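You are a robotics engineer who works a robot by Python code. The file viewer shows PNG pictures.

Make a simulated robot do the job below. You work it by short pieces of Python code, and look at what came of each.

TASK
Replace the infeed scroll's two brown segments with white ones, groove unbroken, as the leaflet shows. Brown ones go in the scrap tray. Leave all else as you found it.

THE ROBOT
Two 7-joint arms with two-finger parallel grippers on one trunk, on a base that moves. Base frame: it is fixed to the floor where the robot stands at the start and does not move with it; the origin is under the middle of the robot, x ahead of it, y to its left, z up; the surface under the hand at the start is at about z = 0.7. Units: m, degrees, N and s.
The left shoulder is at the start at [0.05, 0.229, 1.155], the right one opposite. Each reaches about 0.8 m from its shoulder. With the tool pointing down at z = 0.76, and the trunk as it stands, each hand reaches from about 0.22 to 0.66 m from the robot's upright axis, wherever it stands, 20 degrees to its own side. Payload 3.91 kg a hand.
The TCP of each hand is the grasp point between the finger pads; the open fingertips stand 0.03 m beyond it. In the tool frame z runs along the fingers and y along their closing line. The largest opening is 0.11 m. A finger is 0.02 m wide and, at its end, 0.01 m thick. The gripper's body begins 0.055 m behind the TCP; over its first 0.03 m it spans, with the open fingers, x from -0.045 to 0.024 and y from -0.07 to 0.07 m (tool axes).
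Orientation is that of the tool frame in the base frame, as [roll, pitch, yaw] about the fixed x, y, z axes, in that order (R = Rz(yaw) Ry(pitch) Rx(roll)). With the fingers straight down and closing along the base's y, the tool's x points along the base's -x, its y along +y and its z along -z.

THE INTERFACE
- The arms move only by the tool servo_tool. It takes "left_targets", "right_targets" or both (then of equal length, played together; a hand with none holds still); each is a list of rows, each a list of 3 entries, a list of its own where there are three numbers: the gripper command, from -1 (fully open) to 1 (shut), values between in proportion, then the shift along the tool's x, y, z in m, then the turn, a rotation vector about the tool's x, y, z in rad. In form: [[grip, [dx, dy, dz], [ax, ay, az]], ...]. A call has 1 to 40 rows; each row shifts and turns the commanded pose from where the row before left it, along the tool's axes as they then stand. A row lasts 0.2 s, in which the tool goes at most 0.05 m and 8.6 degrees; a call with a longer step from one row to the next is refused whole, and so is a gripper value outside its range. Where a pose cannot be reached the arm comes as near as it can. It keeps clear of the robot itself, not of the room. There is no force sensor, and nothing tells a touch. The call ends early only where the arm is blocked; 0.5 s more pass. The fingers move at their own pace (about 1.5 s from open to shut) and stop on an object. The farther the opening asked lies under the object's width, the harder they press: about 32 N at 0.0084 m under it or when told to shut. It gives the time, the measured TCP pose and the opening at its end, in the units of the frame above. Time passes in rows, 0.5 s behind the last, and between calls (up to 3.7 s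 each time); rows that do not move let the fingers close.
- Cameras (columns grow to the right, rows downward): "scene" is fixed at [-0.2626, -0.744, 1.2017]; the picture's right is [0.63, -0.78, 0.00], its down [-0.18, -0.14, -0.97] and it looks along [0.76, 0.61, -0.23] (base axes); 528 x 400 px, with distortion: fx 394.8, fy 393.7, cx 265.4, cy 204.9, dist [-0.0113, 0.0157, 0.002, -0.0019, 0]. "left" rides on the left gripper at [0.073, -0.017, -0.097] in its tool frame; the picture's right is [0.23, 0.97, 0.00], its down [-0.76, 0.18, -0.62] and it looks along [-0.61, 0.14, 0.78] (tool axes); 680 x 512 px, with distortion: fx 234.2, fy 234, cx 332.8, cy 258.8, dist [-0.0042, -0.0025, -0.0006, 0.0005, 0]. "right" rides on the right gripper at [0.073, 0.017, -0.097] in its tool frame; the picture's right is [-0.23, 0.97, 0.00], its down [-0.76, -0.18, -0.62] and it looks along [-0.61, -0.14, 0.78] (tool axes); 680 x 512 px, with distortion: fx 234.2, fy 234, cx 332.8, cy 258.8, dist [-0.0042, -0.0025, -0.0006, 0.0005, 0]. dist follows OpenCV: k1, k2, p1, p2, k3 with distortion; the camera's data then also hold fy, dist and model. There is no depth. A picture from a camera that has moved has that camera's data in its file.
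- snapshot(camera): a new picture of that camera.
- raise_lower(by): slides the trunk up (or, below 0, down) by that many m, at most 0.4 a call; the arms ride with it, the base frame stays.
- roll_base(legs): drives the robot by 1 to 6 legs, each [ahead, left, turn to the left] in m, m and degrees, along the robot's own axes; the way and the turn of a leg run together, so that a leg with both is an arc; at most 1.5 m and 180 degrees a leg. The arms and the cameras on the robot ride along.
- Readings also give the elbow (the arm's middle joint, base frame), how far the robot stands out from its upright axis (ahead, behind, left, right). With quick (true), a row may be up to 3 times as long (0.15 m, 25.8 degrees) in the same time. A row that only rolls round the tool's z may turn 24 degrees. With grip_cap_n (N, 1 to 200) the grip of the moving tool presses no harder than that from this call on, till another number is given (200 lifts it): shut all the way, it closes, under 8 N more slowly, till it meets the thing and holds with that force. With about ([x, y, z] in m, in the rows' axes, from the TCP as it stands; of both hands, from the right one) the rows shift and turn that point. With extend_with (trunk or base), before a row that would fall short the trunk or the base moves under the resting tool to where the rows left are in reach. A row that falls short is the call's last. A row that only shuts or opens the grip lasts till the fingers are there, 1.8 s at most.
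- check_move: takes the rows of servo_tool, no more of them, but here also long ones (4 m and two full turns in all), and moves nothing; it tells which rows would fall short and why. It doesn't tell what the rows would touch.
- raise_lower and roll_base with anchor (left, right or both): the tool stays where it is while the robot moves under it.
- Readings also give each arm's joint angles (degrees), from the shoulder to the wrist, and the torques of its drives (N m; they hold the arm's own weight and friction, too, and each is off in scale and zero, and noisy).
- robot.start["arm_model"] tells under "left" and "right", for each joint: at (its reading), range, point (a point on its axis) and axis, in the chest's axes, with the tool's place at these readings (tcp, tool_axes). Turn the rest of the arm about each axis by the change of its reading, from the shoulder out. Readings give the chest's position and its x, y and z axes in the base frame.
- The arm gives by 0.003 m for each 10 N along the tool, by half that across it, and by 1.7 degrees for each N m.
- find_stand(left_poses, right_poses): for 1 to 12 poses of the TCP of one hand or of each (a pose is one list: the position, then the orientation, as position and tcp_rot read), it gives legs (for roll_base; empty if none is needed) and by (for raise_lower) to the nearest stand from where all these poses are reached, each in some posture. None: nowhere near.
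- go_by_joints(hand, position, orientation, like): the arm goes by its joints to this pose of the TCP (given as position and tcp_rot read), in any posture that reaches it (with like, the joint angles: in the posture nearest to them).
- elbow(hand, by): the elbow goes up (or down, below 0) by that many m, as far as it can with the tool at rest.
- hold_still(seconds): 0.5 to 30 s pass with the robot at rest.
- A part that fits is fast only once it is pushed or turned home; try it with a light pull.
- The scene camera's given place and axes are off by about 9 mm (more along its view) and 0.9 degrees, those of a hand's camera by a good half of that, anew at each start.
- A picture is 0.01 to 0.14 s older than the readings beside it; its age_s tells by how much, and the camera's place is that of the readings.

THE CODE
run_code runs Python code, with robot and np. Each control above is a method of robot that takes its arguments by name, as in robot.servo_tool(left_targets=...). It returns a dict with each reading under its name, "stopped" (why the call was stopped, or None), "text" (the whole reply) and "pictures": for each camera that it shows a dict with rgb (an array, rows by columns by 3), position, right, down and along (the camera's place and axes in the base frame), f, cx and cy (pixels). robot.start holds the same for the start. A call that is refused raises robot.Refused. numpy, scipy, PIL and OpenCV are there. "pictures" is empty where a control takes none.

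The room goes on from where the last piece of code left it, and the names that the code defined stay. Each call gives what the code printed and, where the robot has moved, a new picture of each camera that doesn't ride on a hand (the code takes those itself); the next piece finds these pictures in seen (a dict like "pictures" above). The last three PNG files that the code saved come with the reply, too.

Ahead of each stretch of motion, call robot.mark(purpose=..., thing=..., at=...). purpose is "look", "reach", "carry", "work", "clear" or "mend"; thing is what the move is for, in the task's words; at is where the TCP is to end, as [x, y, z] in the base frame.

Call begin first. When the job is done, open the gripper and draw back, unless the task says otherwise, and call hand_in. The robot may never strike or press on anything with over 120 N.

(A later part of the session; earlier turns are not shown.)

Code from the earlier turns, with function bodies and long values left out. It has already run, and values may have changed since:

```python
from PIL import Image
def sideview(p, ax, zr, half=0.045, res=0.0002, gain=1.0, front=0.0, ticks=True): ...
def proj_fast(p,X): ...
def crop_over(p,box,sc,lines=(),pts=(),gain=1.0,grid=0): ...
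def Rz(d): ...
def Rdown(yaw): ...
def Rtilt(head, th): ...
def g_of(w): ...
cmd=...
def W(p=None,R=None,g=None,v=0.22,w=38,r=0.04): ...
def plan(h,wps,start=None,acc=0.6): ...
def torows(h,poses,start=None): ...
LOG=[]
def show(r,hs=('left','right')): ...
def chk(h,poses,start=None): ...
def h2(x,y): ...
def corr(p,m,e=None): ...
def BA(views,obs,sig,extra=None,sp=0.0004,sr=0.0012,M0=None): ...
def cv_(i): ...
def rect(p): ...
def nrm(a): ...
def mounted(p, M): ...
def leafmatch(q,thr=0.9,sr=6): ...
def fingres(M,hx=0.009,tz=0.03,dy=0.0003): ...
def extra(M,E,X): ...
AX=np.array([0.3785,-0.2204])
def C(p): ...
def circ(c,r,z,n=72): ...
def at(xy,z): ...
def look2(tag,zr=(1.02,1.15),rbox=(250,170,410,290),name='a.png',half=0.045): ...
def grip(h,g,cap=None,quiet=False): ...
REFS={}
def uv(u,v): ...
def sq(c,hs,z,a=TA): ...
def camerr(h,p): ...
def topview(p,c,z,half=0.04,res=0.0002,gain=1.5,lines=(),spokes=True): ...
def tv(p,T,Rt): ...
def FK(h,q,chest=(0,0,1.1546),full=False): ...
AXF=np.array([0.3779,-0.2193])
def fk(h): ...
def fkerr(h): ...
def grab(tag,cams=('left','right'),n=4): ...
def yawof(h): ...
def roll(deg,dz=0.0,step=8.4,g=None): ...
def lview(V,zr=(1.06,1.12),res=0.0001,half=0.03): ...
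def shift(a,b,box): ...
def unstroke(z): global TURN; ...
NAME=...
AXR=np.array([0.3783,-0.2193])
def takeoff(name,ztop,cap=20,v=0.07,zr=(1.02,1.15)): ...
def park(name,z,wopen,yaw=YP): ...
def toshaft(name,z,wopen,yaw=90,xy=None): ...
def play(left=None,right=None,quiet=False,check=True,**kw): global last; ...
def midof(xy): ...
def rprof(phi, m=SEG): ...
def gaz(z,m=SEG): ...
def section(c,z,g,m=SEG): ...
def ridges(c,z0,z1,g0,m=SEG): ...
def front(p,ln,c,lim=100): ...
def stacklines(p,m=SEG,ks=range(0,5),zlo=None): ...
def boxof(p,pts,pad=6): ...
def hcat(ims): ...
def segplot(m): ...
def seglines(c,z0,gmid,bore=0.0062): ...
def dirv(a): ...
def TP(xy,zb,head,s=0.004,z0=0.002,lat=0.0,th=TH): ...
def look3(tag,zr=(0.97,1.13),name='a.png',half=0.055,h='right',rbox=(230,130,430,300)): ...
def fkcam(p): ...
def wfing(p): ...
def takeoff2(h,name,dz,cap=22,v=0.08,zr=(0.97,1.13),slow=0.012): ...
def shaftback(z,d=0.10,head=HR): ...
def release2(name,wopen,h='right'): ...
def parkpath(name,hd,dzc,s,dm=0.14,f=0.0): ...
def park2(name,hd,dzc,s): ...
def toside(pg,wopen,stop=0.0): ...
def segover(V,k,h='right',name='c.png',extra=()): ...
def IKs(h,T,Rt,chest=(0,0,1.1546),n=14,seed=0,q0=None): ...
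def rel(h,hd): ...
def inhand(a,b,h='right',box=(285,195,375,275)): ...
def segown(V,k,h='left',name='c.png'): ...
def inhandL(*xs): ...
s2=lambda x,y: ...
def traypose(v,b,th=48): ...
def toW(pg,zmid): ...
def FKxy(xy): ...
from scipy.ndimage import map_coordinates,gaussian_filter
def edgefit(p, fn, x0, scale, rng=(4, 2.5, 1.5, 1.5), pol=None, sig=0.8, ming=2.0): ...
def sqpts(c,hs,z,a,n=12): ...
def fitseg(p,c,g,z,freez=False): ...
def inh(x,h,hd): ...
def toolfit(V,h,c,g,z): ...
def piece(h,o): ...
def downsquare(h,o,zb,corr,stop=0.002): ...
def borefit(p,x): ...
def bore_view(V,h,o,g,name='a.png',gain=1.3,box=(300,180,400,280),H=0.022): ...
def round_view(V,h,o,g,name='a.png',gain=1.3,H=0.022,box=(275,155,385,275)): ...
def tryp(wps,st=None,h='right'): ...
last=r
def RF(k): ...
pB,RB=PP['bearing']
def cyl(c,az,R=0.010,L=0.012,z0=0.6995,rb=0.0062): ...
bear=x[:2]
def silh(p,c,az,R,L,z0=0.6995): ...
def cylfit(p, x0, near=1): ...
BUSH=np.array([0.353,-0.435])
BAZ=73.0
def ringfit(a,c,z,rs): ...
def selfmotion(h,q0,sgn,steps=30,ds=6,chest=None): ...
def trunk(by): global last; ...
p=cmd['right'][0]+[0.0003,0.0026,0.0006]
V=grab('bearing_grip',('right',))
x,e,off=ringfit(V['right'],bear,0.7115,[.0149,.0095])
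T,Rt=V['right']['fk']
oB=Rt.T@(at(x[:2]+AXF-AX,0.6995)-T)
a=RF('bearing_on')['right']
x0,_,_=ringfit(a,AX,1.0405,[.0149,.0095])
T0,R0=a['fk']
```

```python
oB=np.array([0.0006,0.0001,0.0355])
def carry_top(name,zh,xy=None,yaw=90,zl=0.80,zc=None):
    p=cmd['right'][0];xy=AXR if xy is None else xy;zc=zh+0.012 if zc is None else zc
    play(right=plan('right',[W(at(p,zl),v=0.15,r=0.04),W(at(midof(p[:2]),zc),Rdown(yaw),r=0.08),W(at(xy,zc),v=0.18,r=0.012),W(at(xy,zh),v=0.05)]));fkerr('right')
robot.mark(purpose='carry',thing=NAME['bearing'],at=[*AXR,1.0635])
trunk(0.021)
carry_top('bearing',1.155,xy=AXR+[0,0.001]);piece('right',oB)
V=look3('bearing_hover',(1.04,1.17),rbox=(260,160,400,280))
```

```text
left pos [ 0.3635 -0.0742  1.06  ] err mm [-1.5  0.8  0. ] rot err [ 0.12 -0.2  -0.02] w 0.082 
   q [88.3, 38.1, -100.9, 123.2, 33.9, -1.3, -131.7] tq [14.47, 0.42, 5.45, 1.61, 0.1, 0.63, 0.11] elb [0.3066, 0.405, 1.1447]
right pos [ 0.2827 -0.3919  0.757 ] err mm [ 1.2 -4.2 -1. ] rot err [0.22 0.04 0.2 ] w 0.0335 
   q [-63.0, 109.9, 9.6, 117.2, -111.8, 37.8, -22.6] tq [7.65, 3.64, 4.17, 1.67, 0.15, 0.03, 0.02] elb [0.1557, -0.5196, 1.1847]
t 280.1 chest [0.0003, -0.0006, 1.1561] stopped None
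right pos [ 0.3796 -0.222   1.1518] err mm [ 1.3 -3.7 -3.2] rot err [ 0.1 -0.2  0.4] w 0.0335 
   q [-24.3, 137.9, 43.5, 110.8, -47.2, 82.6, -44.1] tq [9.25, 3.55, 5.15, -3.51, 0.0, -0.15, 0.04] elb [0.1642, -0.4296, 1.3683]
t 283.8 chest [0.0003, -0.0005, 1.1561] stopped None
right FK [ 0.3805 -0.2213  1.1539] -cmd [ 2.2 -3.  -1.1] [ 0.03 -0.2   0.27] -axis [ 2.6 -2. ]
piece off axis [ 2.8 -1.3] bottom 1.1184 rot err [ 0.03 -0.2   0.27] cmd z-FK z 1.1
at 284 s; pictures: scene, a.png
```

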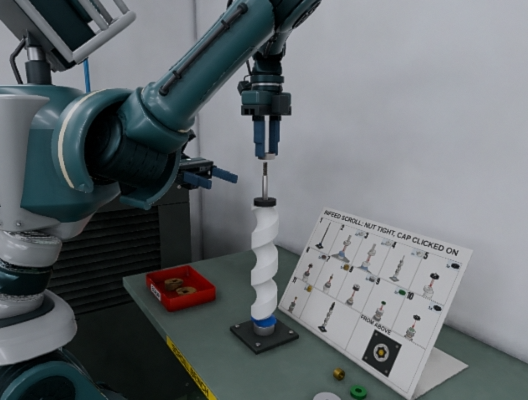

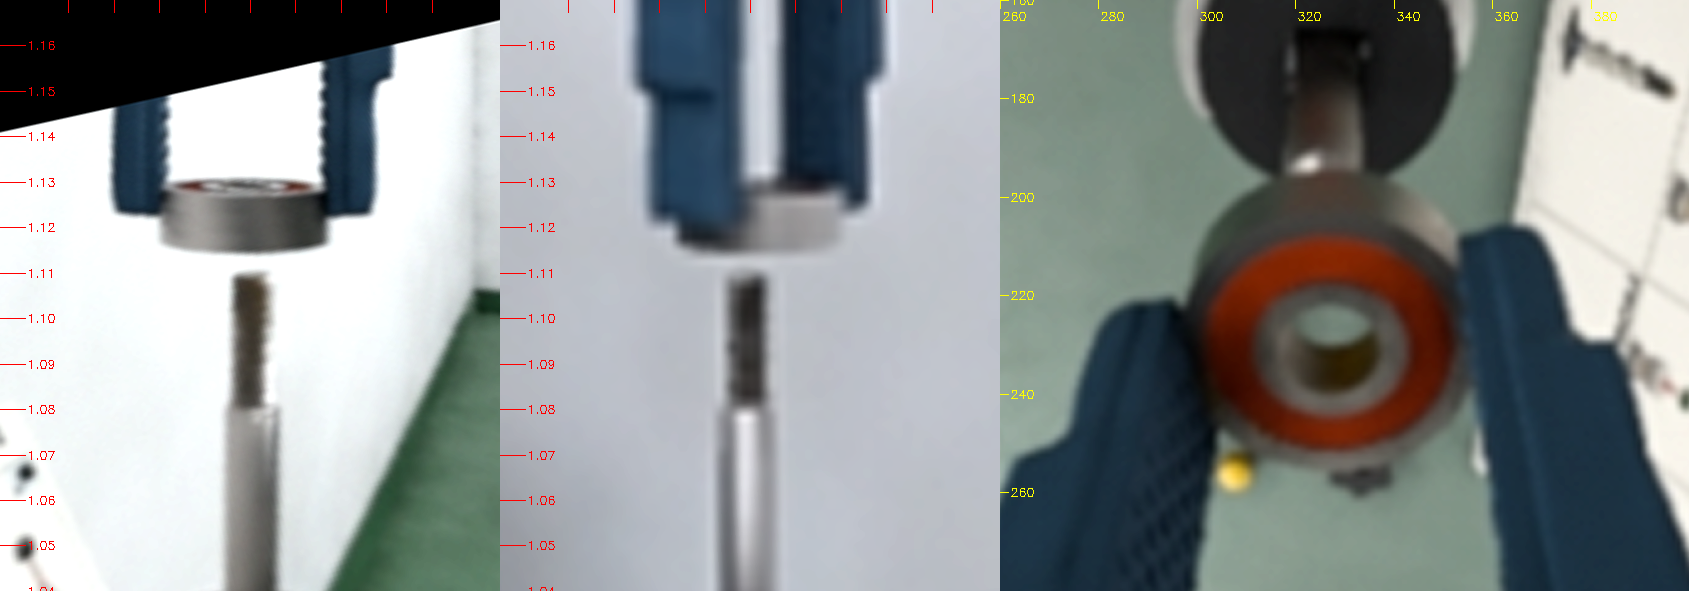

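```python
def prof(p,z0,z1,half=0.04,res=0.0001):
    ax=AX; d=ax-np.array(p['position'][:2]); d/=np.linalg.norm(d); r=np.array([d[1],-d[0]])
    s=np.arange(-half,half,res); z=np.linspace(z0,z1,9);SS,ZZ=np.meshgrid(s,z)
    X=np.stack([ax[0]+SS*r[0],ax[1]+SS*r[1],ZZ],-1).reshape(-1,3);u=proj_fast(p,X)
    I=np.stack([map_coordinates(p['rgb'][...,k].astype(float),[u[:,1],u[:,0]],order=3) for k in range(3)],-1).reshape(SS.shape+(3,)).mean(0)
    return s,I,r
def edges(p,z0,z1,rad,c0=0.0,win=0.004):
    s,I,r=prof(p,z0,z1);G=np.linalg.norm(gaussian_filter(I,(4,0),order=(1,0)),axis=1);o=[]
    for sg in(-1,1):
        m=np.abs(s-c0-sg*rad)<win;o.append(s[m][G[m].argmax()])
    return np.mean(o),o[1]-o[0],r
def offs(V,zp,rp,zs=(1.090,1.105),rs=0.0045,cams=('left','scene'),win=0.004):
    A=[];b=[]
    for c in cams:
        p=C(V[c]);cs,ws,r=edges(p,*zs,rs,win=0.003);cp,wp,_=edges(p,*zp,rp,cs,win);A.append(r);b.append(cp-cs);print(c,'shaft %.2f w %.1f piece %.2f w %.1f'%(cs*1e3,ws*1e3,cp*1e3,wp*1e3),r.round(2))
    d=np.linalg.lstsq(np.array(A),np.array(b),rcond=None)[0];print('piece-shaft mm',(d*1e3).round(2));return d
d=offs(V,(1.1175,1.1205),0.018,win=0.005)
```

```text
left shaft -0.30 w 7.0 piece -1.45 w 36.7 [-1.   -0.01]
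scene shaft -0.90 w 8.2 piece 1.80 w 36.0 [ 0.64 -0.77]
piece-shaft mm [ 1.18 -2.53]
at 284 s; pictures: none, as the robot has not moved
```

```python
q=cmd['right'][0]+[-0.0019,0.0021,0]
play(right=plan('right',[W(q+[0,0,-0.002],v=0.015,r=0.001),W(q+[0,0,-0.012],v=0.02,r=0.001),W(q+[0,0,-0.030],v=0.04)]),quiet=True);fkerr('right');c=piece('right',oB)
V=look3('bearing_stud',(1.02,1.15),rbox=(290,195,365,265))
d=offs(V,(c[2]+0.001,c[2]+0.0035),0.018,zs=(1.055,1.07),rs=0.006)
```

```text
right FK [ 0.3762 -0.2196  1.1259] -cmd [-0.2 -3.4  0.9] [-0.02 -0.54  0.22] -axis [-1.7 -0.3]
piece off axis [-1.2  0.3] bottom 1.0904 rot err [-0.02 -0.54  0.22] cmd z-FK z -0.9
left shaft 0.15 w 11.7 piece 2.30 w 37.2 [-1.   -0.01]
scene shaft 1.25 w 8.7 piece -2.10 w 36.6 [ 0.64 -0.77]
piece-shaft mm [-2.18  2.55]
at 285 s; pictures: scene, a.png
```

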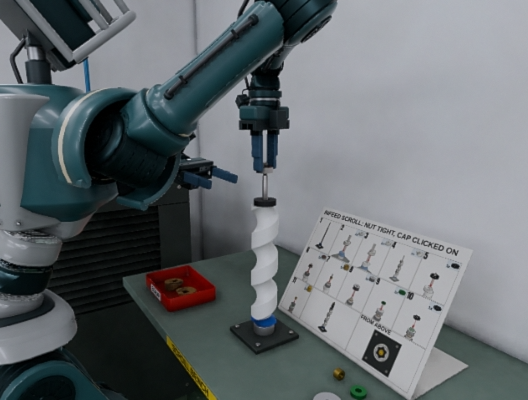

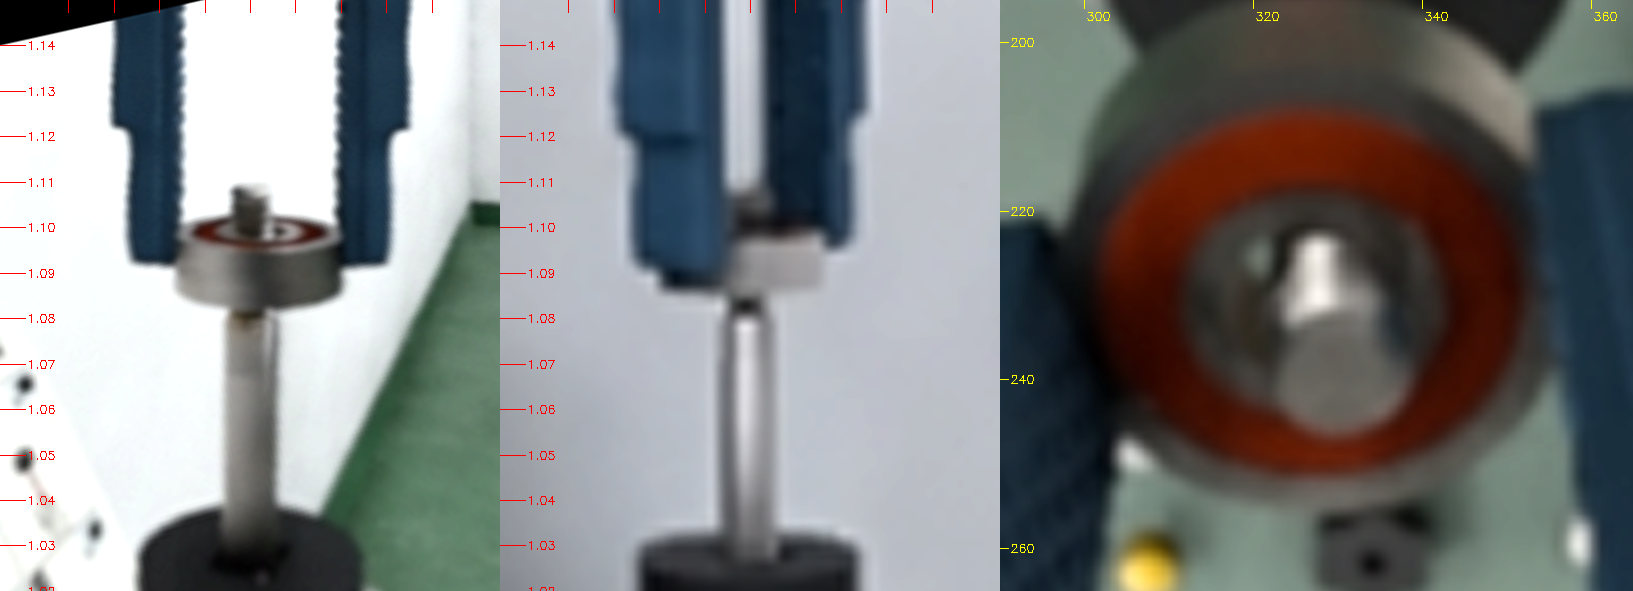

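```python
q=cmd['right'][0]+[0.0015,0.0,-0.002]
play(right=plan('right',[W(q,v=0.01)]),quiet=True);fkerr('right');c=piece('right',oB)
V=look3('bearing_stud2',(1.02,1.15),rbox=(290,195,365,265))
d=offs(V,(c[2]-0.001,c[2]+0.001),0.018,zs=(1.055,1.07),rs=0.006,win=0.0025)
```

```text
right FK [ 0.3775 -0.2197  1.1212] -cmd [-0.4 -3.5 -1.8] [ 0.02 -0.06  0.29] -axis [-0.4 -0.4]
piece off axis [-0.3  0.2] bottom 1.0857 rot err [ 0.02 -0.06  0.29] cmd z-FK z 1.8
left shaft 0.10 w 11.6 piece 0.40 w 36.6 [-1.   -0.01]
scene shaft 1.25 w 8.7 piece -0.85 w 35.3 [ 0.64 -0.77]
piece-shaft mm [-0.33  2.45]
at 286 s; pictures: scene, a.png
```

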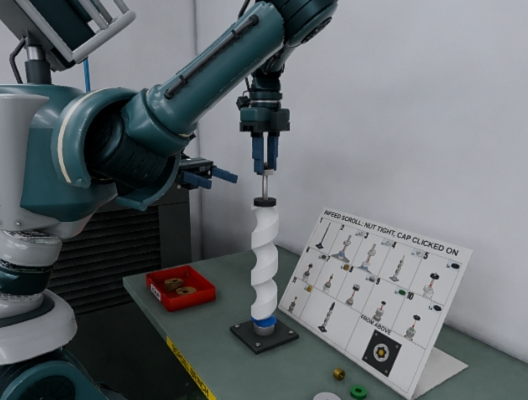

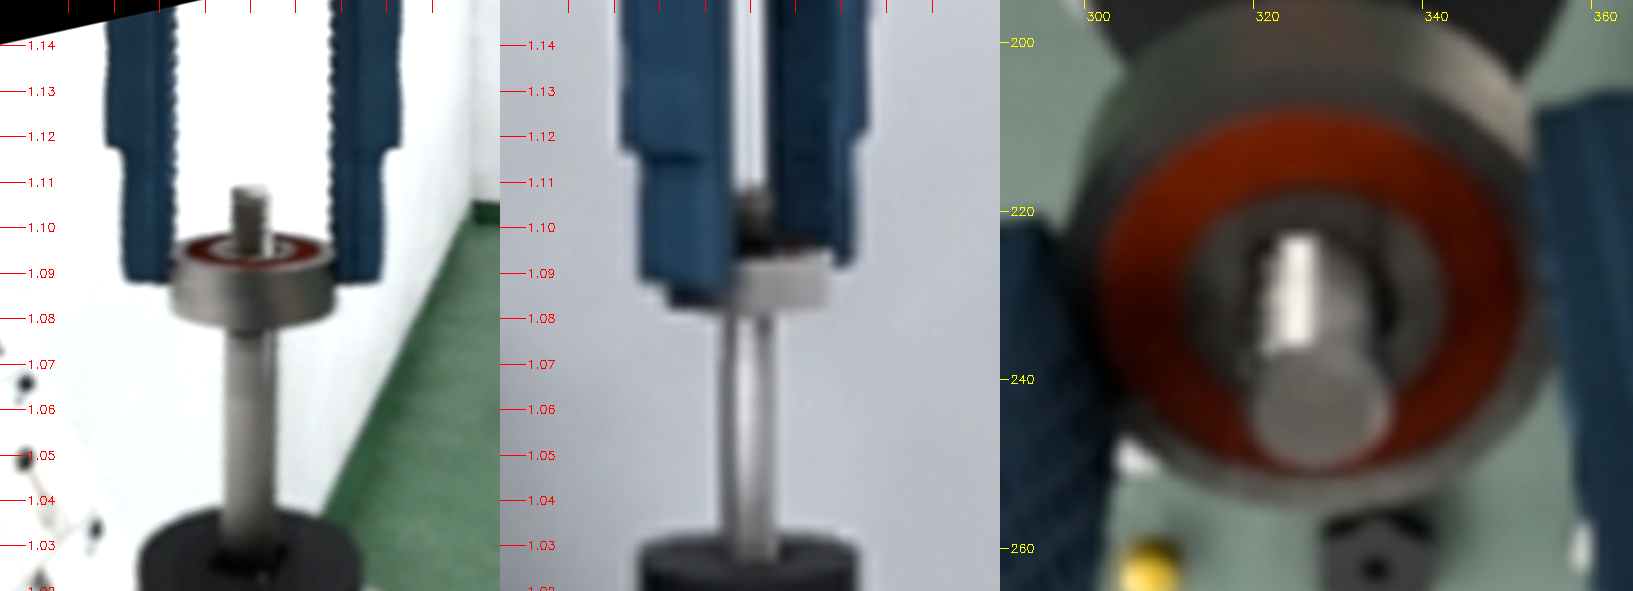

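```python
q=cmd['right'][0]
play(right=plan('right',[W(q+[0.0002,0,-0.009],v=0.012)]),quiet=True);fkerr('right');c=piece('right',oB);print(last['right_joint torques'])
V=look3('bearing_sh',(1.02,1.15),rbox=(290,195,365,265))
```

```text
right FK [ 0.3777 -0.2194  1.1135] -cmd [-0.4 -3.2 -0.5] [-0.17 -0.13  0.18] -axis [-0.2 -0.1]
piece off axis [-0.   0.4] bottom 1.0780 rot err [-0.17 -0.13  0.18] cmd z-FK z 0.5
[8.99, 4.22, 6.17, -2.94, 0.52, -0.62, 0.05]
at 287 s; pictures: scene, a.png
```

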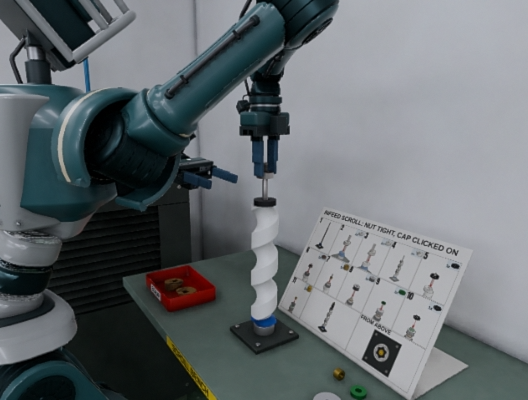

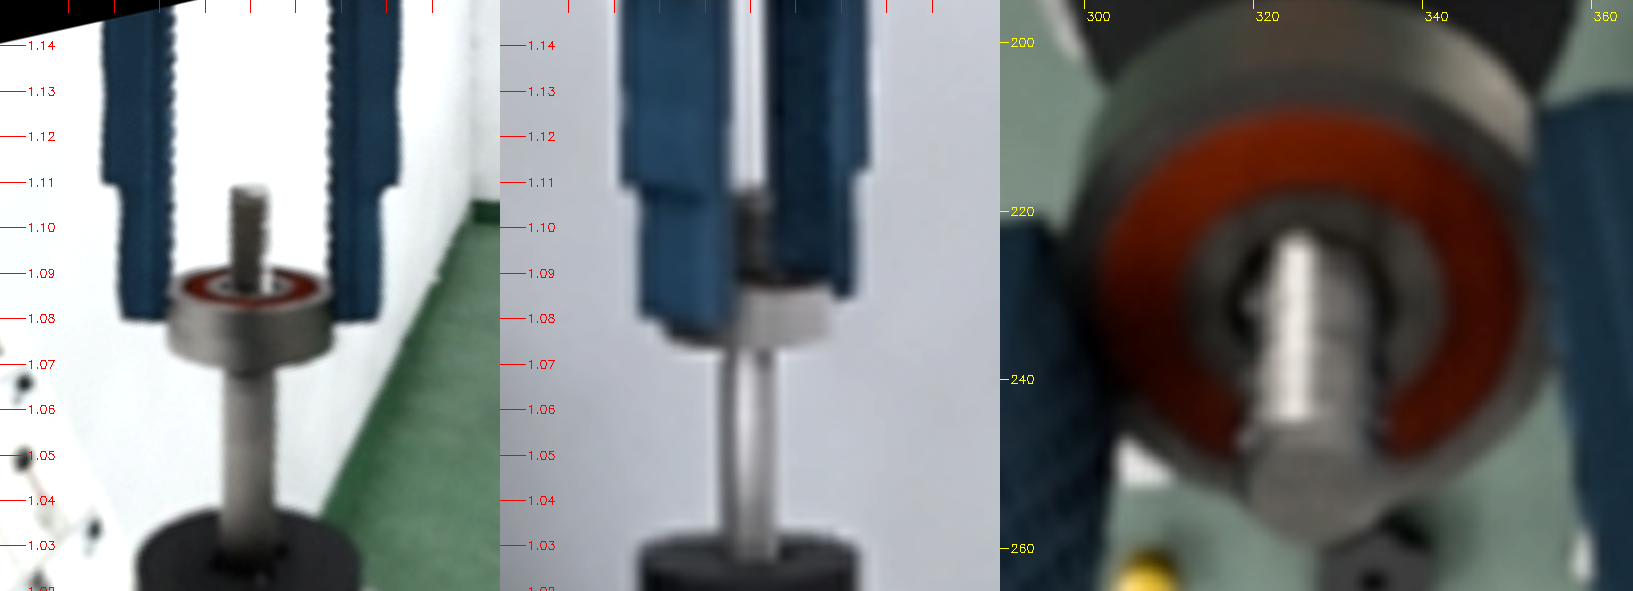

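```python
q=cmd['right'][0]+[0,-0.001,0]
play(right=plan('right',[W(at(q,1.070),v=0.045),W(at(q,1.0645),v=0.02)]));fkerr('right');c=piece('right',oB)
V=grab('bearing_seat',('left','right','scene'))
Image.fromarray(hcat([sideview(C(V['left']),AX,(1.0,1.15),gain=2.0),sideview(C(RF('bearing_on')['left']),AX,(1.0,1.15),gain=2.0),sideview(C(V['scene']),AX,(1.0,1.15),gain=1.3),sideview(C(RF('bearing_on')['scene']),AX,(1.0,1.15),gain=1.3)])).save('a.png')
```

```text
right pos [ 0.3787 -0.2207  1.0652] err mm [ 0.6 -3.5  0.7] rot err [ 0.2 -0.1  0.2] w 0.0335 
   q [-33.6, 134.9, 41.3, 119.4, -58.3, 71.7, -37.7] tq [8.39, 3.03, 4.39, -2.91, -0.18, 0.12, 0.01] elb [0.1878, -0.4389, 1.3379]
t 288.9 chest [0.0003, -0.0001, 1.1572] stopped None
right FK [ 0.3785 -0.2207  1.0655] -cmd [ 0.4 -3.5  1. ] [ 0.12 -0.09  0.17] -axis [ 0.6 -1.4]
piece off axis [ 0.8 -0.7] bottom 1.0300 rot err [ 0.12 -0.09  0.17] cmd z-FK z -1.0
at 289 s; pictures: scene, a.png
```

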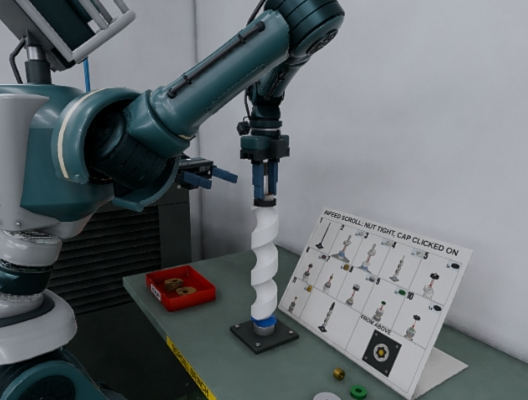

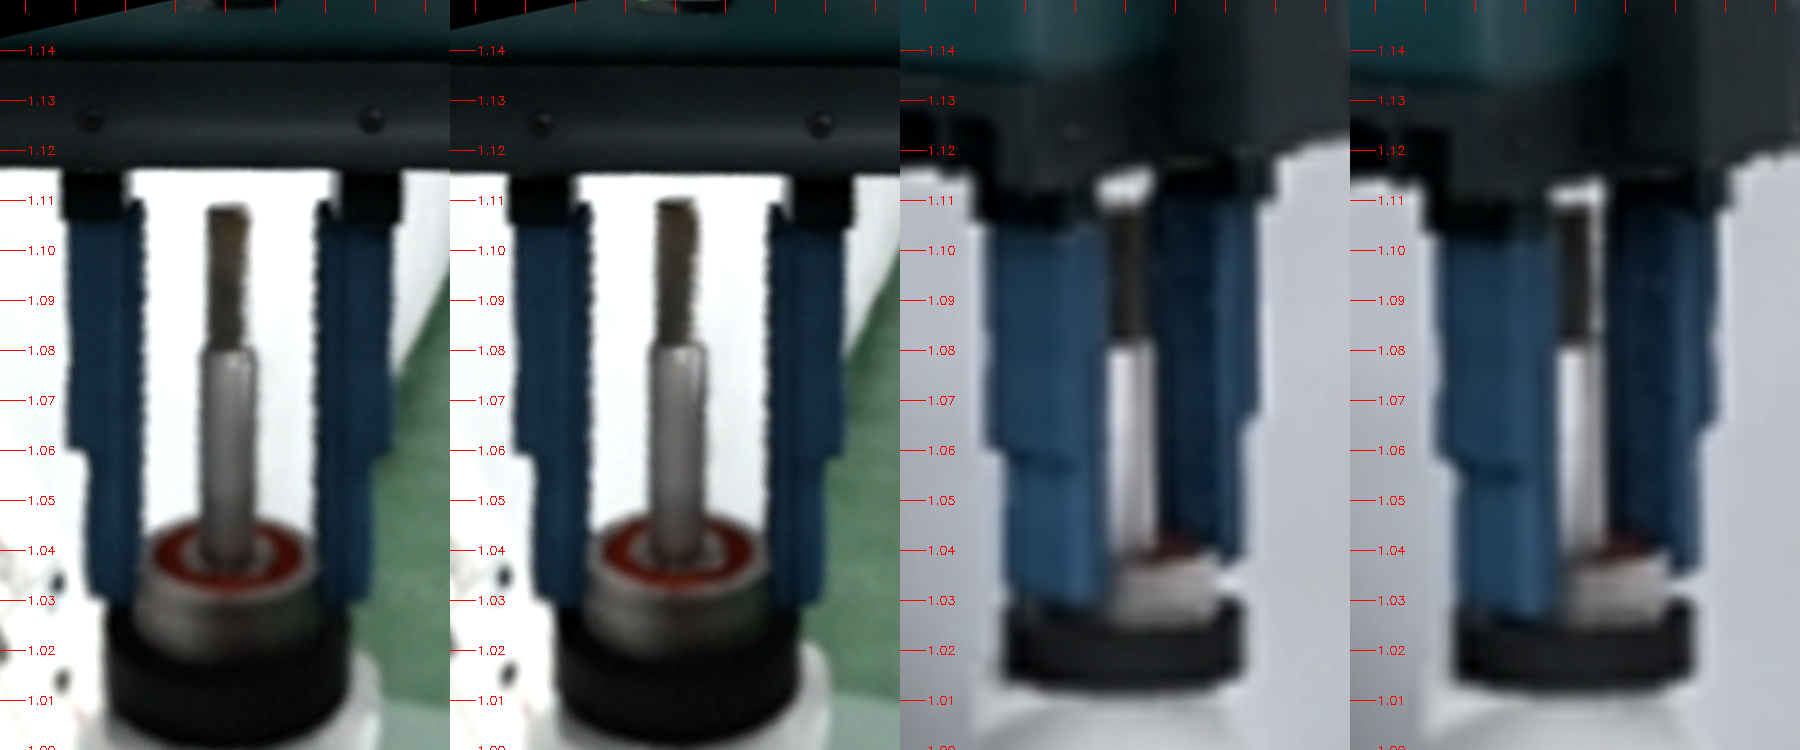

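```python
robot.mark(purpose='work',thing=NAME['bearing'],at=list(cmd['right'][0]+[0,0,-0.002]))
play(right=plan('right',[W(cmd['right'][0]+[0,0.0004,-0.002],v=0.012)]));fkerr('right')
V=grab('bearing_seat2',('left',))
Image.fromarray(hcat([sideview(C(V['left']),AX,(1.0,1.13),gain=2.0,res=0.00015),sideview(C(RF('bearing_on')['left']),AX,(1.0,1.13),gain=2.0,res=0.00015)])).save('a.png')
for th in (0,15):
  for hd in (20,35,50,73.6,100,125,150):
    o=[]
    for z in (1.05,1.125):
        R=Rtilt(hd,th);T=at(AXF,z)-R[:,2]*0.022
        b=IKs('right',T,R,n=6);o.append((round(b[1],1),round(b[2]),b[3].round(0).tolist()))
    print(th,hd,o)
```

```text
right pos [ 0.3786 -0.2205  1.0651] err mm [ 0.5 -3.7  2.6] rot err [ 0.2 -0.2  0.1] w 0.0335 
   q [-33.6, 135.0, 41.4, 119.4, -58.3, 71.6, -37.7] tq [7.62, 4.13, 4.11, -1.58, 0.1, -0.23, 0.1] elb [0.1856, -0.4404, 1.3415]
t 289.5 chest [0.0002, -0.0001, 1.1573] stopped None
right FK [ 0.3787 -0.2198  1.066 ] -cmd [ 0.6 -3.   3.5] [ 0.15 -0.22  0.29] -axis [ 0.8 -0.5]
0 20 [(np.float64(38.0), 0, [97.0, 94.0, -138.0, 144.0, -72.0, -42.0, -48.0]), (np.float64(63.0), 0, [135.0, 112.0, -142.0, 144.0, 15.0, -8.0, -122.0])]
0 35 [(np.float64(6.9), 0, [-50.0, 62.0, 29.0, 144.0, -0.0, 1.0, -120.0]), (np.float64(25.0), 0, [107.0, 108.0, -114.0, 144.0, 10.0, 3.0, -110.0])]
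0 50 [(np.float64(0.0), 8, [89.0, 102.0, -114.0, 136.0, 33.0, 22.0, -144.0]), (np.float64(0.0), 4, [86.0, 106.0, -94.0, 140.0, 15.0, 17.0, -111.0])]
0 73.6 [(np.float64(0.0), 26, [48.0, 92.0, -70.0, 118.0, 9.0, 48.0, -117.0]), (np.float64(0.0), 22, [61.0, 95.0, -69.0, 122.0, 6.0, 47.0, -101.0])]
0 100 [(np.float64(0.0), 37, [49.0, 74.0, -60.0, 99.0, -10.0, 78.0, -98.0]), (np.float64(0.0), 38, [59.0, 77.0, -59.0, 102.0, -7.0, 77.0, -88.0])]
0 125 [(np.float64(0.1), 10, [58.0, 57.0, -62.0, 81.0, -17.0, 105.0, -92.0]), (np.float64(0.0), 13, [75.0, 61.0, -74.0, 84.0, -7.0, 102.0, -88.0])]
0 150 [(np.float64(25.4), 0, [101.0, 43.0, -128.0, 74.0, -0.0, 115.0, -121.0]), (np.float64(29.3), 0, [95.0, 50.0, -103.0, 78.0, -0.0, 115.0, -100.0])]
15 20 [(np.float64(56.6), 0, [123.0, 105.0, -139.0, 144.0, 21.0, -16.0, -125.0]), (np.float64(59.2), 0, [-62.0, 81.0, 78.0, 144.0, 74.0, -36.0, -149.0])]
15 35 [(np.float64(20.5), 0, [74.0, 104.0, -91.0, 144.0, 21.0, -3.0, -121.0]), (np.float64(23.7), 0, [139.0, 108.0, -124.0, 144.0, -89.0, 35.0, 4.0])]
15 50 [(np.float64(0.0), 5, [63.0, 104.0, -79.0, 139.0, -11.0, 13.0, -90.0]), (np.float64(0.0), 4, [56.0, 108.0, -55.0, 140.0, -23.0, 18.0, -62.0])]
15 73.6 [(np.float64(0.0), 22, [49.0, 94.0, -61.0, 122.0, -14.0, 44.0, -91.0]), (np.float64(0.0), 22, [60.0, 95.0, -56.0, 122.0, -18.0, 48.0, -74.0])]
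15 100 [(np.float64(0.0), 40, [66.0, 77.0, -72.0, 102.0, -21.0, 75.0, -90.0]), (np.float64(0.0), 37, [71.0, 77.0, -64.0, 103.0, -20.0, 78.0, -78.0])]
15 125 [(np.float64(0.0), 15, [74.0, 61.0, -77.0, 85.0, -23.0, 100.0, -94.0]), (np.float64(0.0), 13, [82.0, 61.0, -75.0, 86.0, -18.0, 102.0, -85.0])]
15 150 [(np.float64(0.2), 0, [111.0, 36.0, -139.0, 72.0, -4.0, 115.0, -130.0]), (np.float64(15.3), 0, [120.0, 40.0, -136.0, 77.0, -0.0, 115.0, -120.0])]
at 290 s; pictures: scene, a.png
```

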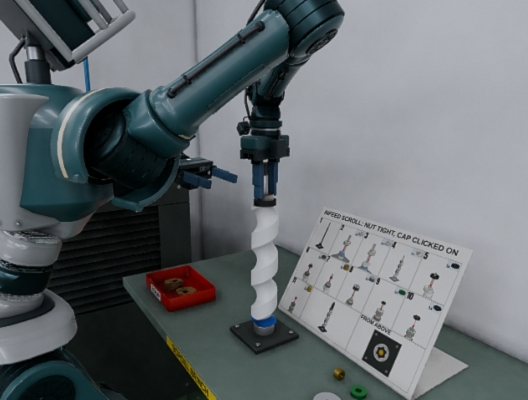

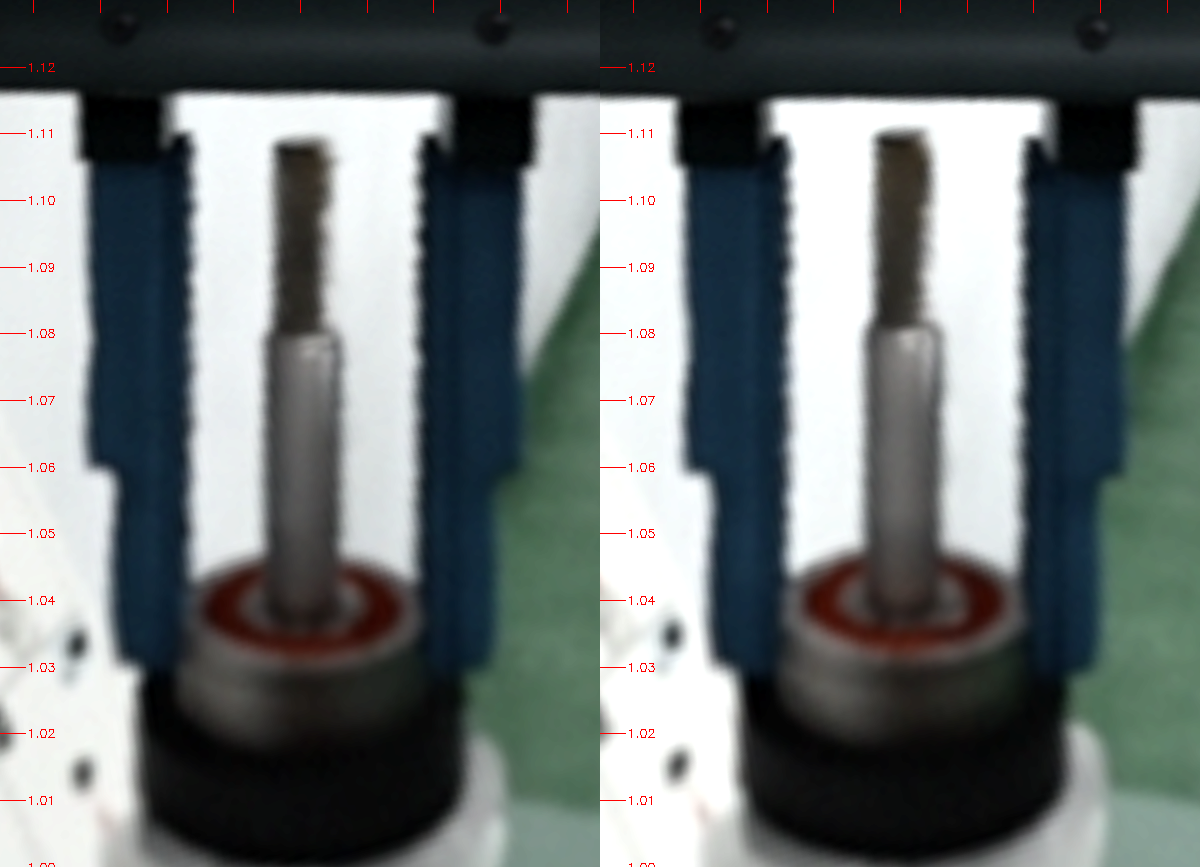

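```python
YB=BAZ-180
RBu=Rdown(YB)
pBu=at(BUSH+AXF-AX,0.7335)+RBu[:,0]*0.0055+np.array([0,0.002,0])
st=[cmd['right'][0],cmd['right'][1],g_of(0.052)]
p=cmd['right'][0]
cands={}
for k,(m1,m2) in {'a':([0.372,-0.33,1.10],[0.35,-0.45,0.86]),'b':([0.372,-0.33,1.10],[0.335,-0.49,0.88]),'c':([0.36,-0.36,1.12],[0.32,-0.50,0.92])}.items():
    wps=[W(p+[0,0,0.035],v=0.12,r=0.015),W(p+[0,-0.045,0.04],r=0.02),W(m1,Rdown(55),r=0.06,w=42),W(m2,Rdown(-65),g_of(0.04),r=0.06,w=42),W(pBu+[0,0,0.04],RBu,w=42,r=0.01),W(pBu,v=0.08)]
    print(k);cands[k]=wps;tryp(wps,st)
```

```text
a
30 right hand would fall short: row 30 (row 30: joint 1 at its end (1 is at the shoulder); short by 0.014 m and 0.0 degrees; another posture of the arm reaches the last pose; with extend_with the robot l
b
30 every row is in reach
c
30 every row is in reach
at 290 s; pictures: scene
```

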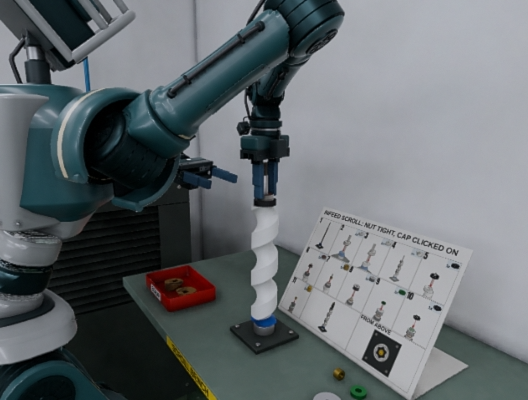

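```python
robot.mark(purpose='clear',thing=NAME['bearing'],at=list(cands['c'][1]['p']))
grip('right',g_of(0.052),quiet=True)
robot.mark(purpose='reach',thing=NAME['bush'],at=list(pBu))
wps=cands['c'][:4]+[W(pBu+[0,0,0.05],RBu,w=42,r=0.01),W(pBu+[0,0,0.026],v=0.08)]
play(right=plan('right',wps));fkerr('right')
V=grab('bush_pre',('right','left','scene'));p=fkcam(V['right'])
x1,e,n,l1=cylfit(p,[*BUSH,BAZ,0.0101,0.0122]);print(x1,e,n)
Image.fromarray(hcat([crop_over(p,(285,160,365,240),10,l1,gain=1.5,grid=10),crop_over(p,(0,0,680,400),1.5,gain=1.3)])).save('a.png')
chk('right',[(pBu,RBu,cmd['right'][2])])
```

```text
right pos [ 0.3494 -0.4389  0.7596] err mm [-1.4 -1.7  0.1] rot err [ 0.03  0.1  -0.2 ] w 0.0398 
   q [-4.1, 59.1, -9.3, 100.4, -122.9, 83.6, 121.0] tq [6.26, 9.56, 6.35, 3.8, -0.01, -0.11, 0.02] elb [0.0575, -0.4924, 0.9928]
t 296.5 chest [0.0003, 0.0004, 1.155] stopped None
right FK [ 0.3503 -0.4382  0.7574] -cmd [-0.5 -1.1 -2.1] [ 0.1   0.11 -0.24] -axis [ -27.6 -218.9]
[ 0.3526 -0.4362 72.9445  0.0101  0.0118] 0.14913308770107317 104
every row is in reach
at 297 s; pictures: scene, a.png
```

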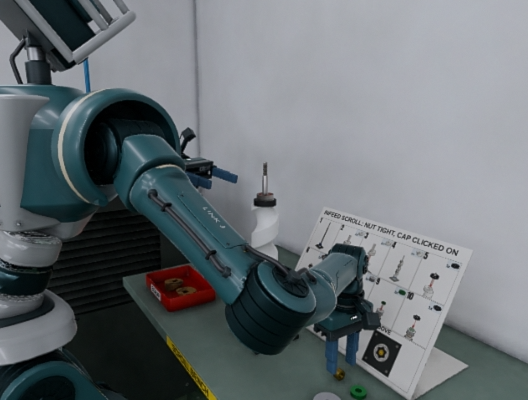

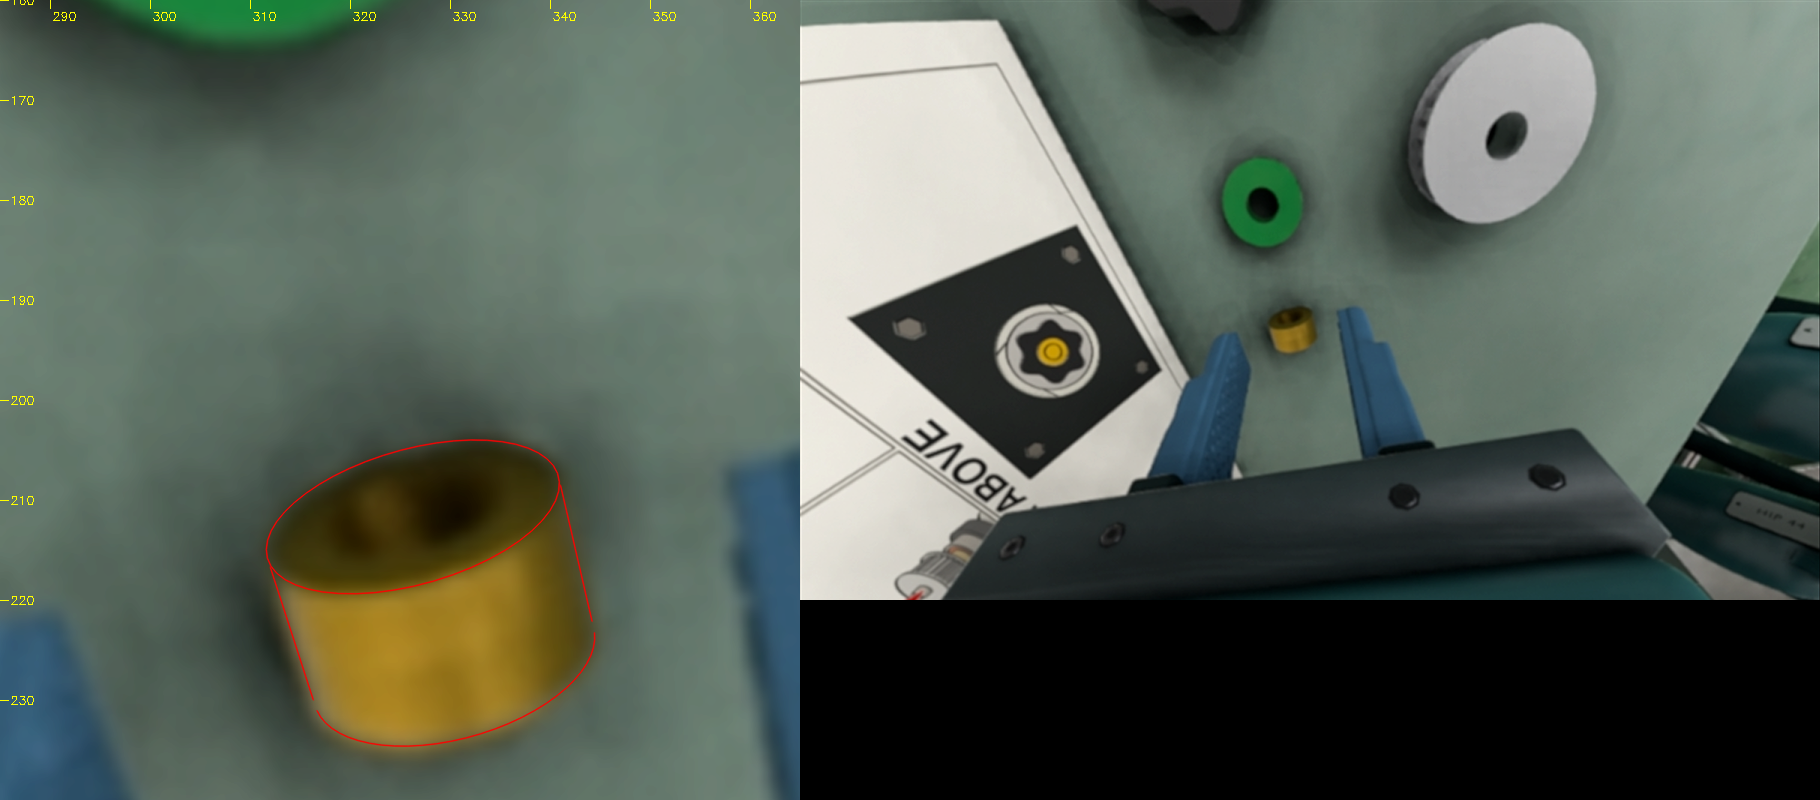

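```python
q=cmd['right'][0]+[0.0002,-0.0014,0];q[2]=0.7335
play(right=plan('right',[W(q+[0,0,0.008],v=0.06,r=0.002),W(q,v=0.03)]),quiet=True);T,Rt=fkerr('right')
assert 0.7302<T[2]<0.7345
grip('right',1.0,cap=20);fkerr('right')
V=grab('bush_grip',('right','scene'));REFS['bush_grip']=V;p=fkcam(V['right'])
x1,e,n,l1=cylfit(p,[0.3526,-0.4362,BAZ,0.0101,0.0120]);print(x1,e,n)
T,Rt=V['right']['fk'];print(Rt.T@(at(x1[:2]+AXF-AX,0.7096)-T))
Image.fromarray(hcat([crop_over(p,(285,190,375,280),9,l1,gain=1.8,grid=10),crop_over(V['scene'],(310,340,370,400),12,gain=1.4)])).save('a.png')
```

```text
right FK [ 0.3502 -0.4395  0.7326] -cmd [-0.8 -0.9 -0.9] [ 0.08 -0.06 -0.08] -axis [ -27.7 -220.2]
right pos [ 0.3495 -0.4387  0.7323] err mm [-1.5 -0.1 -1.2] rot err [ 0.1  -0.03 -0.  ] w 0.019 
   q [-3.6, 56.9, -11.4, 97.0, -125.1, 80.7, 119.3] tq [6.24, 9.35, 6.07, 3.67, 0.05, -0.04, 0.06] elb [0.0581, -0.486, 0.9831]
t 298.6 chest [0.0002, 0.0004, 1.155] stopped None
right FK [ 0.3505 -0.4394  0.7326] -cmd [-0.5 -0.9 -0.9] [ 0.1  -0.15 -0.08] -axis [ -27.4 -220.1]
[ 0.352  -0.436  77.8004  0.0102  0.0118] 0.15734531915255662 72
[-0.0045  0.0006  0.023 ]
at 299 s; pictures: scene, a.png
```

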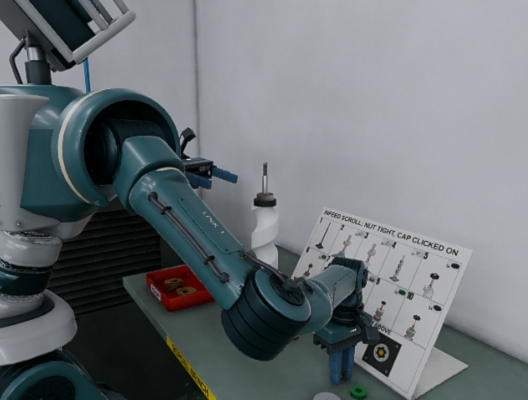

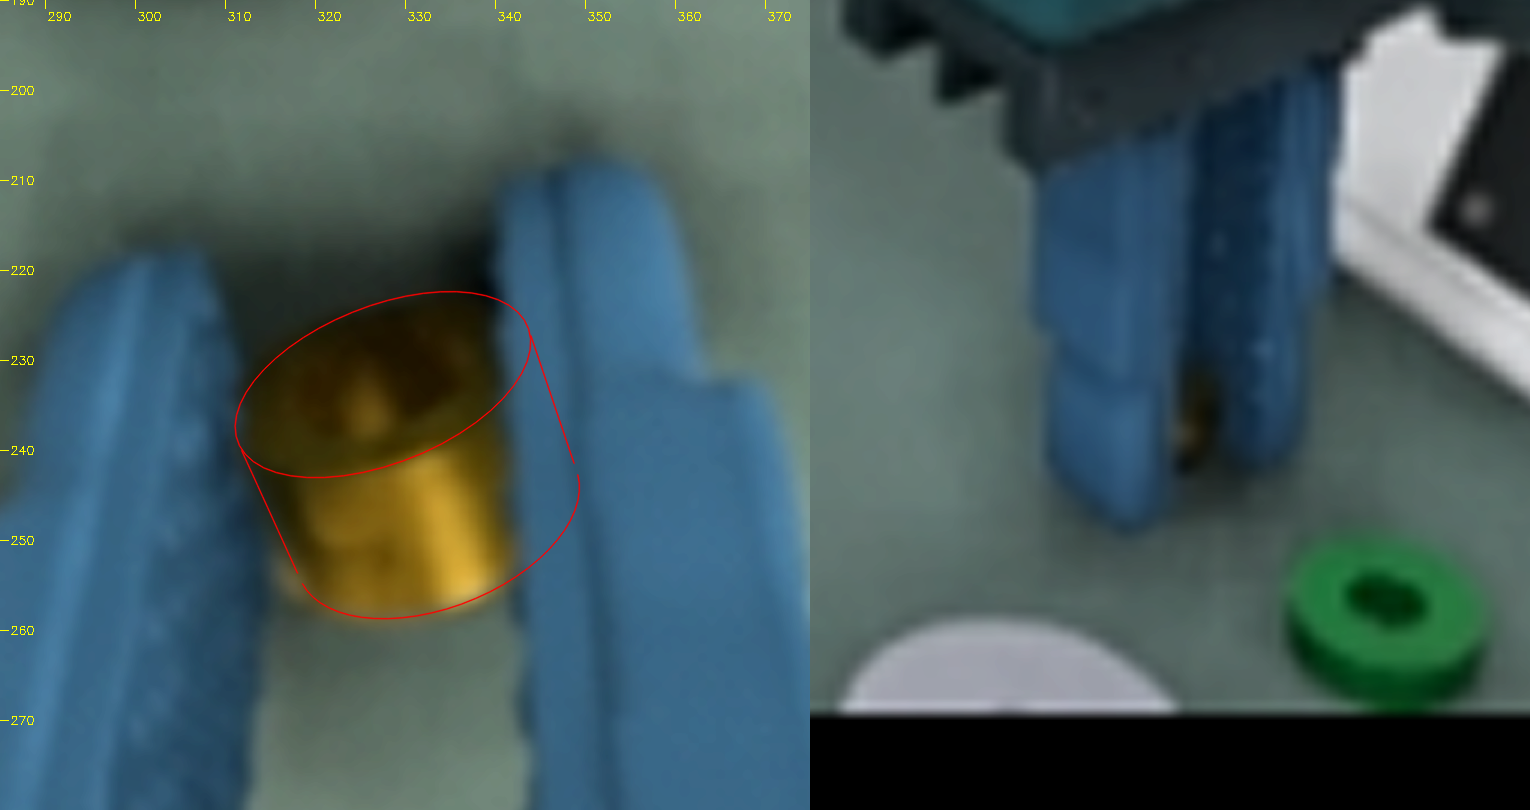

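```python
oU=np.array([-0.0113,0.0,0.023]);HU=100;RU=Rtilt(HU,0)
def tcp_for(o,R,zb,xy=AXF): return at(xy,zb)-R@o
ph=tcp_for(oU,RU,1.119)+[0,0.0015,0.0015];p=cmd['right'][0]
wps=[W(p+[0,0,0.05],v=0.12,r=0.02),W([0.345,-0.44,0.92],Rtilt(-25,86),r=0.06,w=42),W([0.37,-0.40,1.05],Rtilt(55,52),r=0.06,w=42),W(ph-dirv(HU)*0.08+[0,0,0.012],RU,r=0.03,w=42),W(ph+[0,0,0.005]-dirv(HU)*0.008,v=0.12,r=0.006),W(ph,v=0.04)]
pl=tryp(wps+[W(ph+[0,0,-0.08],v=0.1)])
```

```text
40 every row is in reach
at 299 s; pictures: scene
```

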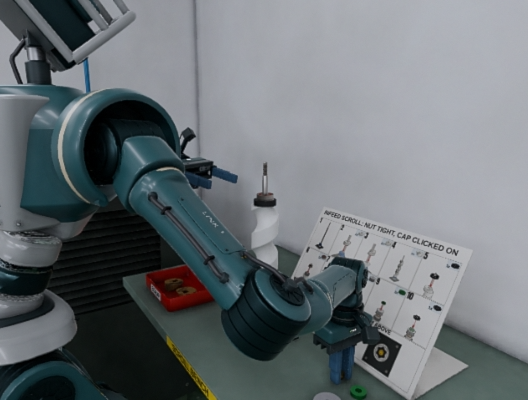

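```python
robot.mark(purpose='carry',thing=NAME['bush'],at=list(tcp_for(oU,RU,1.040)))
play(right=plan('right',wps));fkerr('right');c=piece('right',oU)
V=look3('bush_hover',(1.04,1.17),rbox=(280,190,380,290))
```

```text
right pos [ 0.3799 -0.2429  1.1322] err mm [-2.  -2.4  0.4] rot err [ 0.29 -0.06 -0.1 ] w 0.0189 
   q [25.2, 51.0, -1.8, 101.9, -34.4, 88.0, -59.2] tq [9.76, 7.08, 5.4, 2.9, 0.85, -0.53, 0.09] elb [0.1509, -0.4678, 0.9865]
t 306.0 chest [-0.0003, -0.0002, 1.1552] stopped None
right FK [ 0.3794 -0.2438  1.1318] -cmd [-2.5 -3.3  0. ] [ 0.25  0.02 -0.11] -axis [  1.5 -24.5]
piece off axis [-2.4 -1.8] bottom 1.1206 rot err [ 0.25  0.02 -0.11] cmd z-FK z -0.0
at 306 s; pictures: scene, a.png
```

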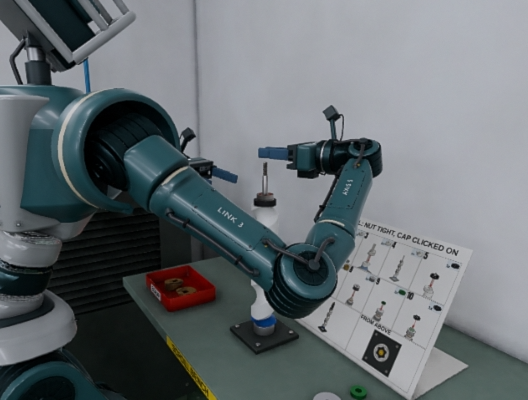

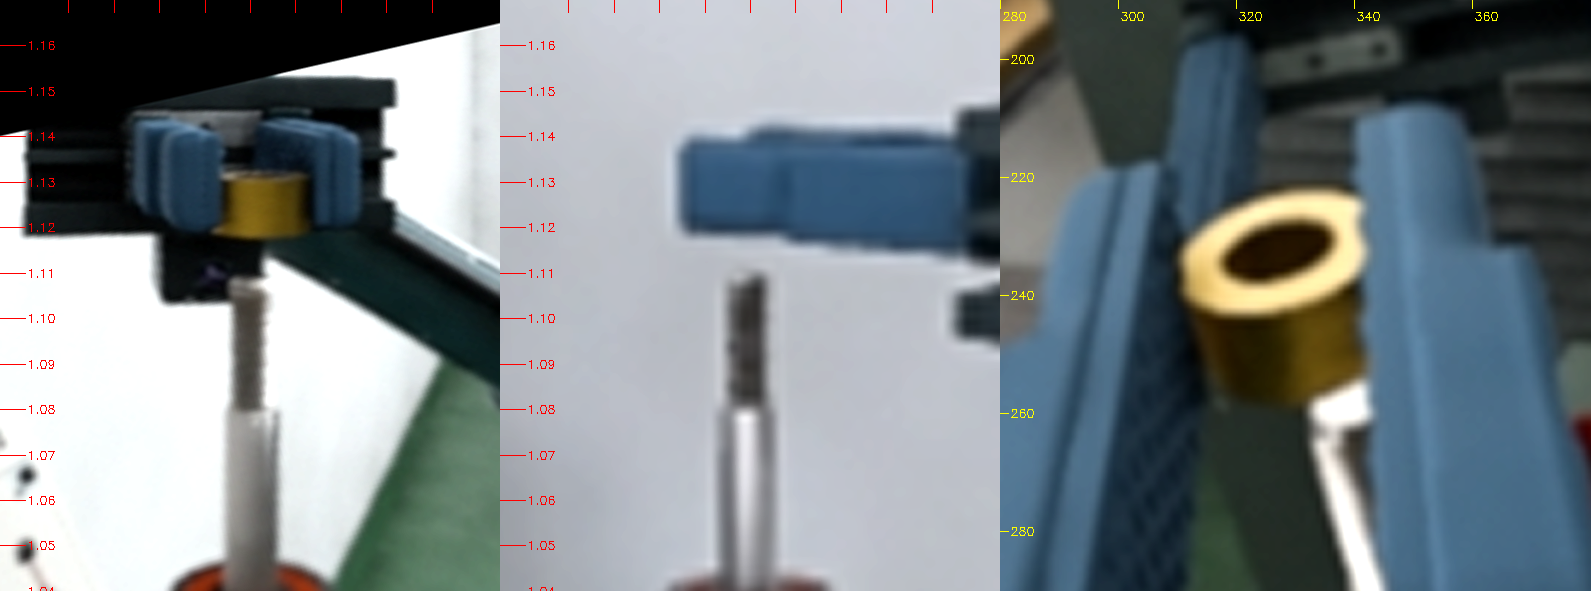

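```python
q=cmd['right'][0]+[0.0026,0.0018,-0.0065]
play(right=plan('right',[W(q,v=0.015)]),quiet=True);fkerr('right');c=piece('right',oU)
V=look3('bush_hover2',(1.04,1.17),rbox=(280,190,380,290))
p=fkcam(V['right']);cc=c[:2]+AX-AXF
x,e,n=edgefit(p,lambda y:[circ(y[:2],y[2],c[2]+0.012),circ(y[:2],y[3],c[2]+0.012)[10:45]],[*cc,0.010,0.0063],np.array([.001]*4),rng=(2,1.5,1.2));print(x,e,n,(x[:2]-AX)*1e3)
```

```text
right FK [ 0.3833 -0.2426  1.1247] -cmd [-1.2 -4.  -0.6] [ 0.19 -0.09 -0.17] -axis [  5.4 -23.3]
piece off axis [ 1.5 -0.6] bottom 1.1135 rot err [ 0.19 -0.09 -0.17] cmd z-FK z 0.6
[ 0.3796 -0.2201  0.0107  0.0056] 0.09400228622742926 90 [1.0627 0.2599]
at 307 s; pictures: scene, a.png
```

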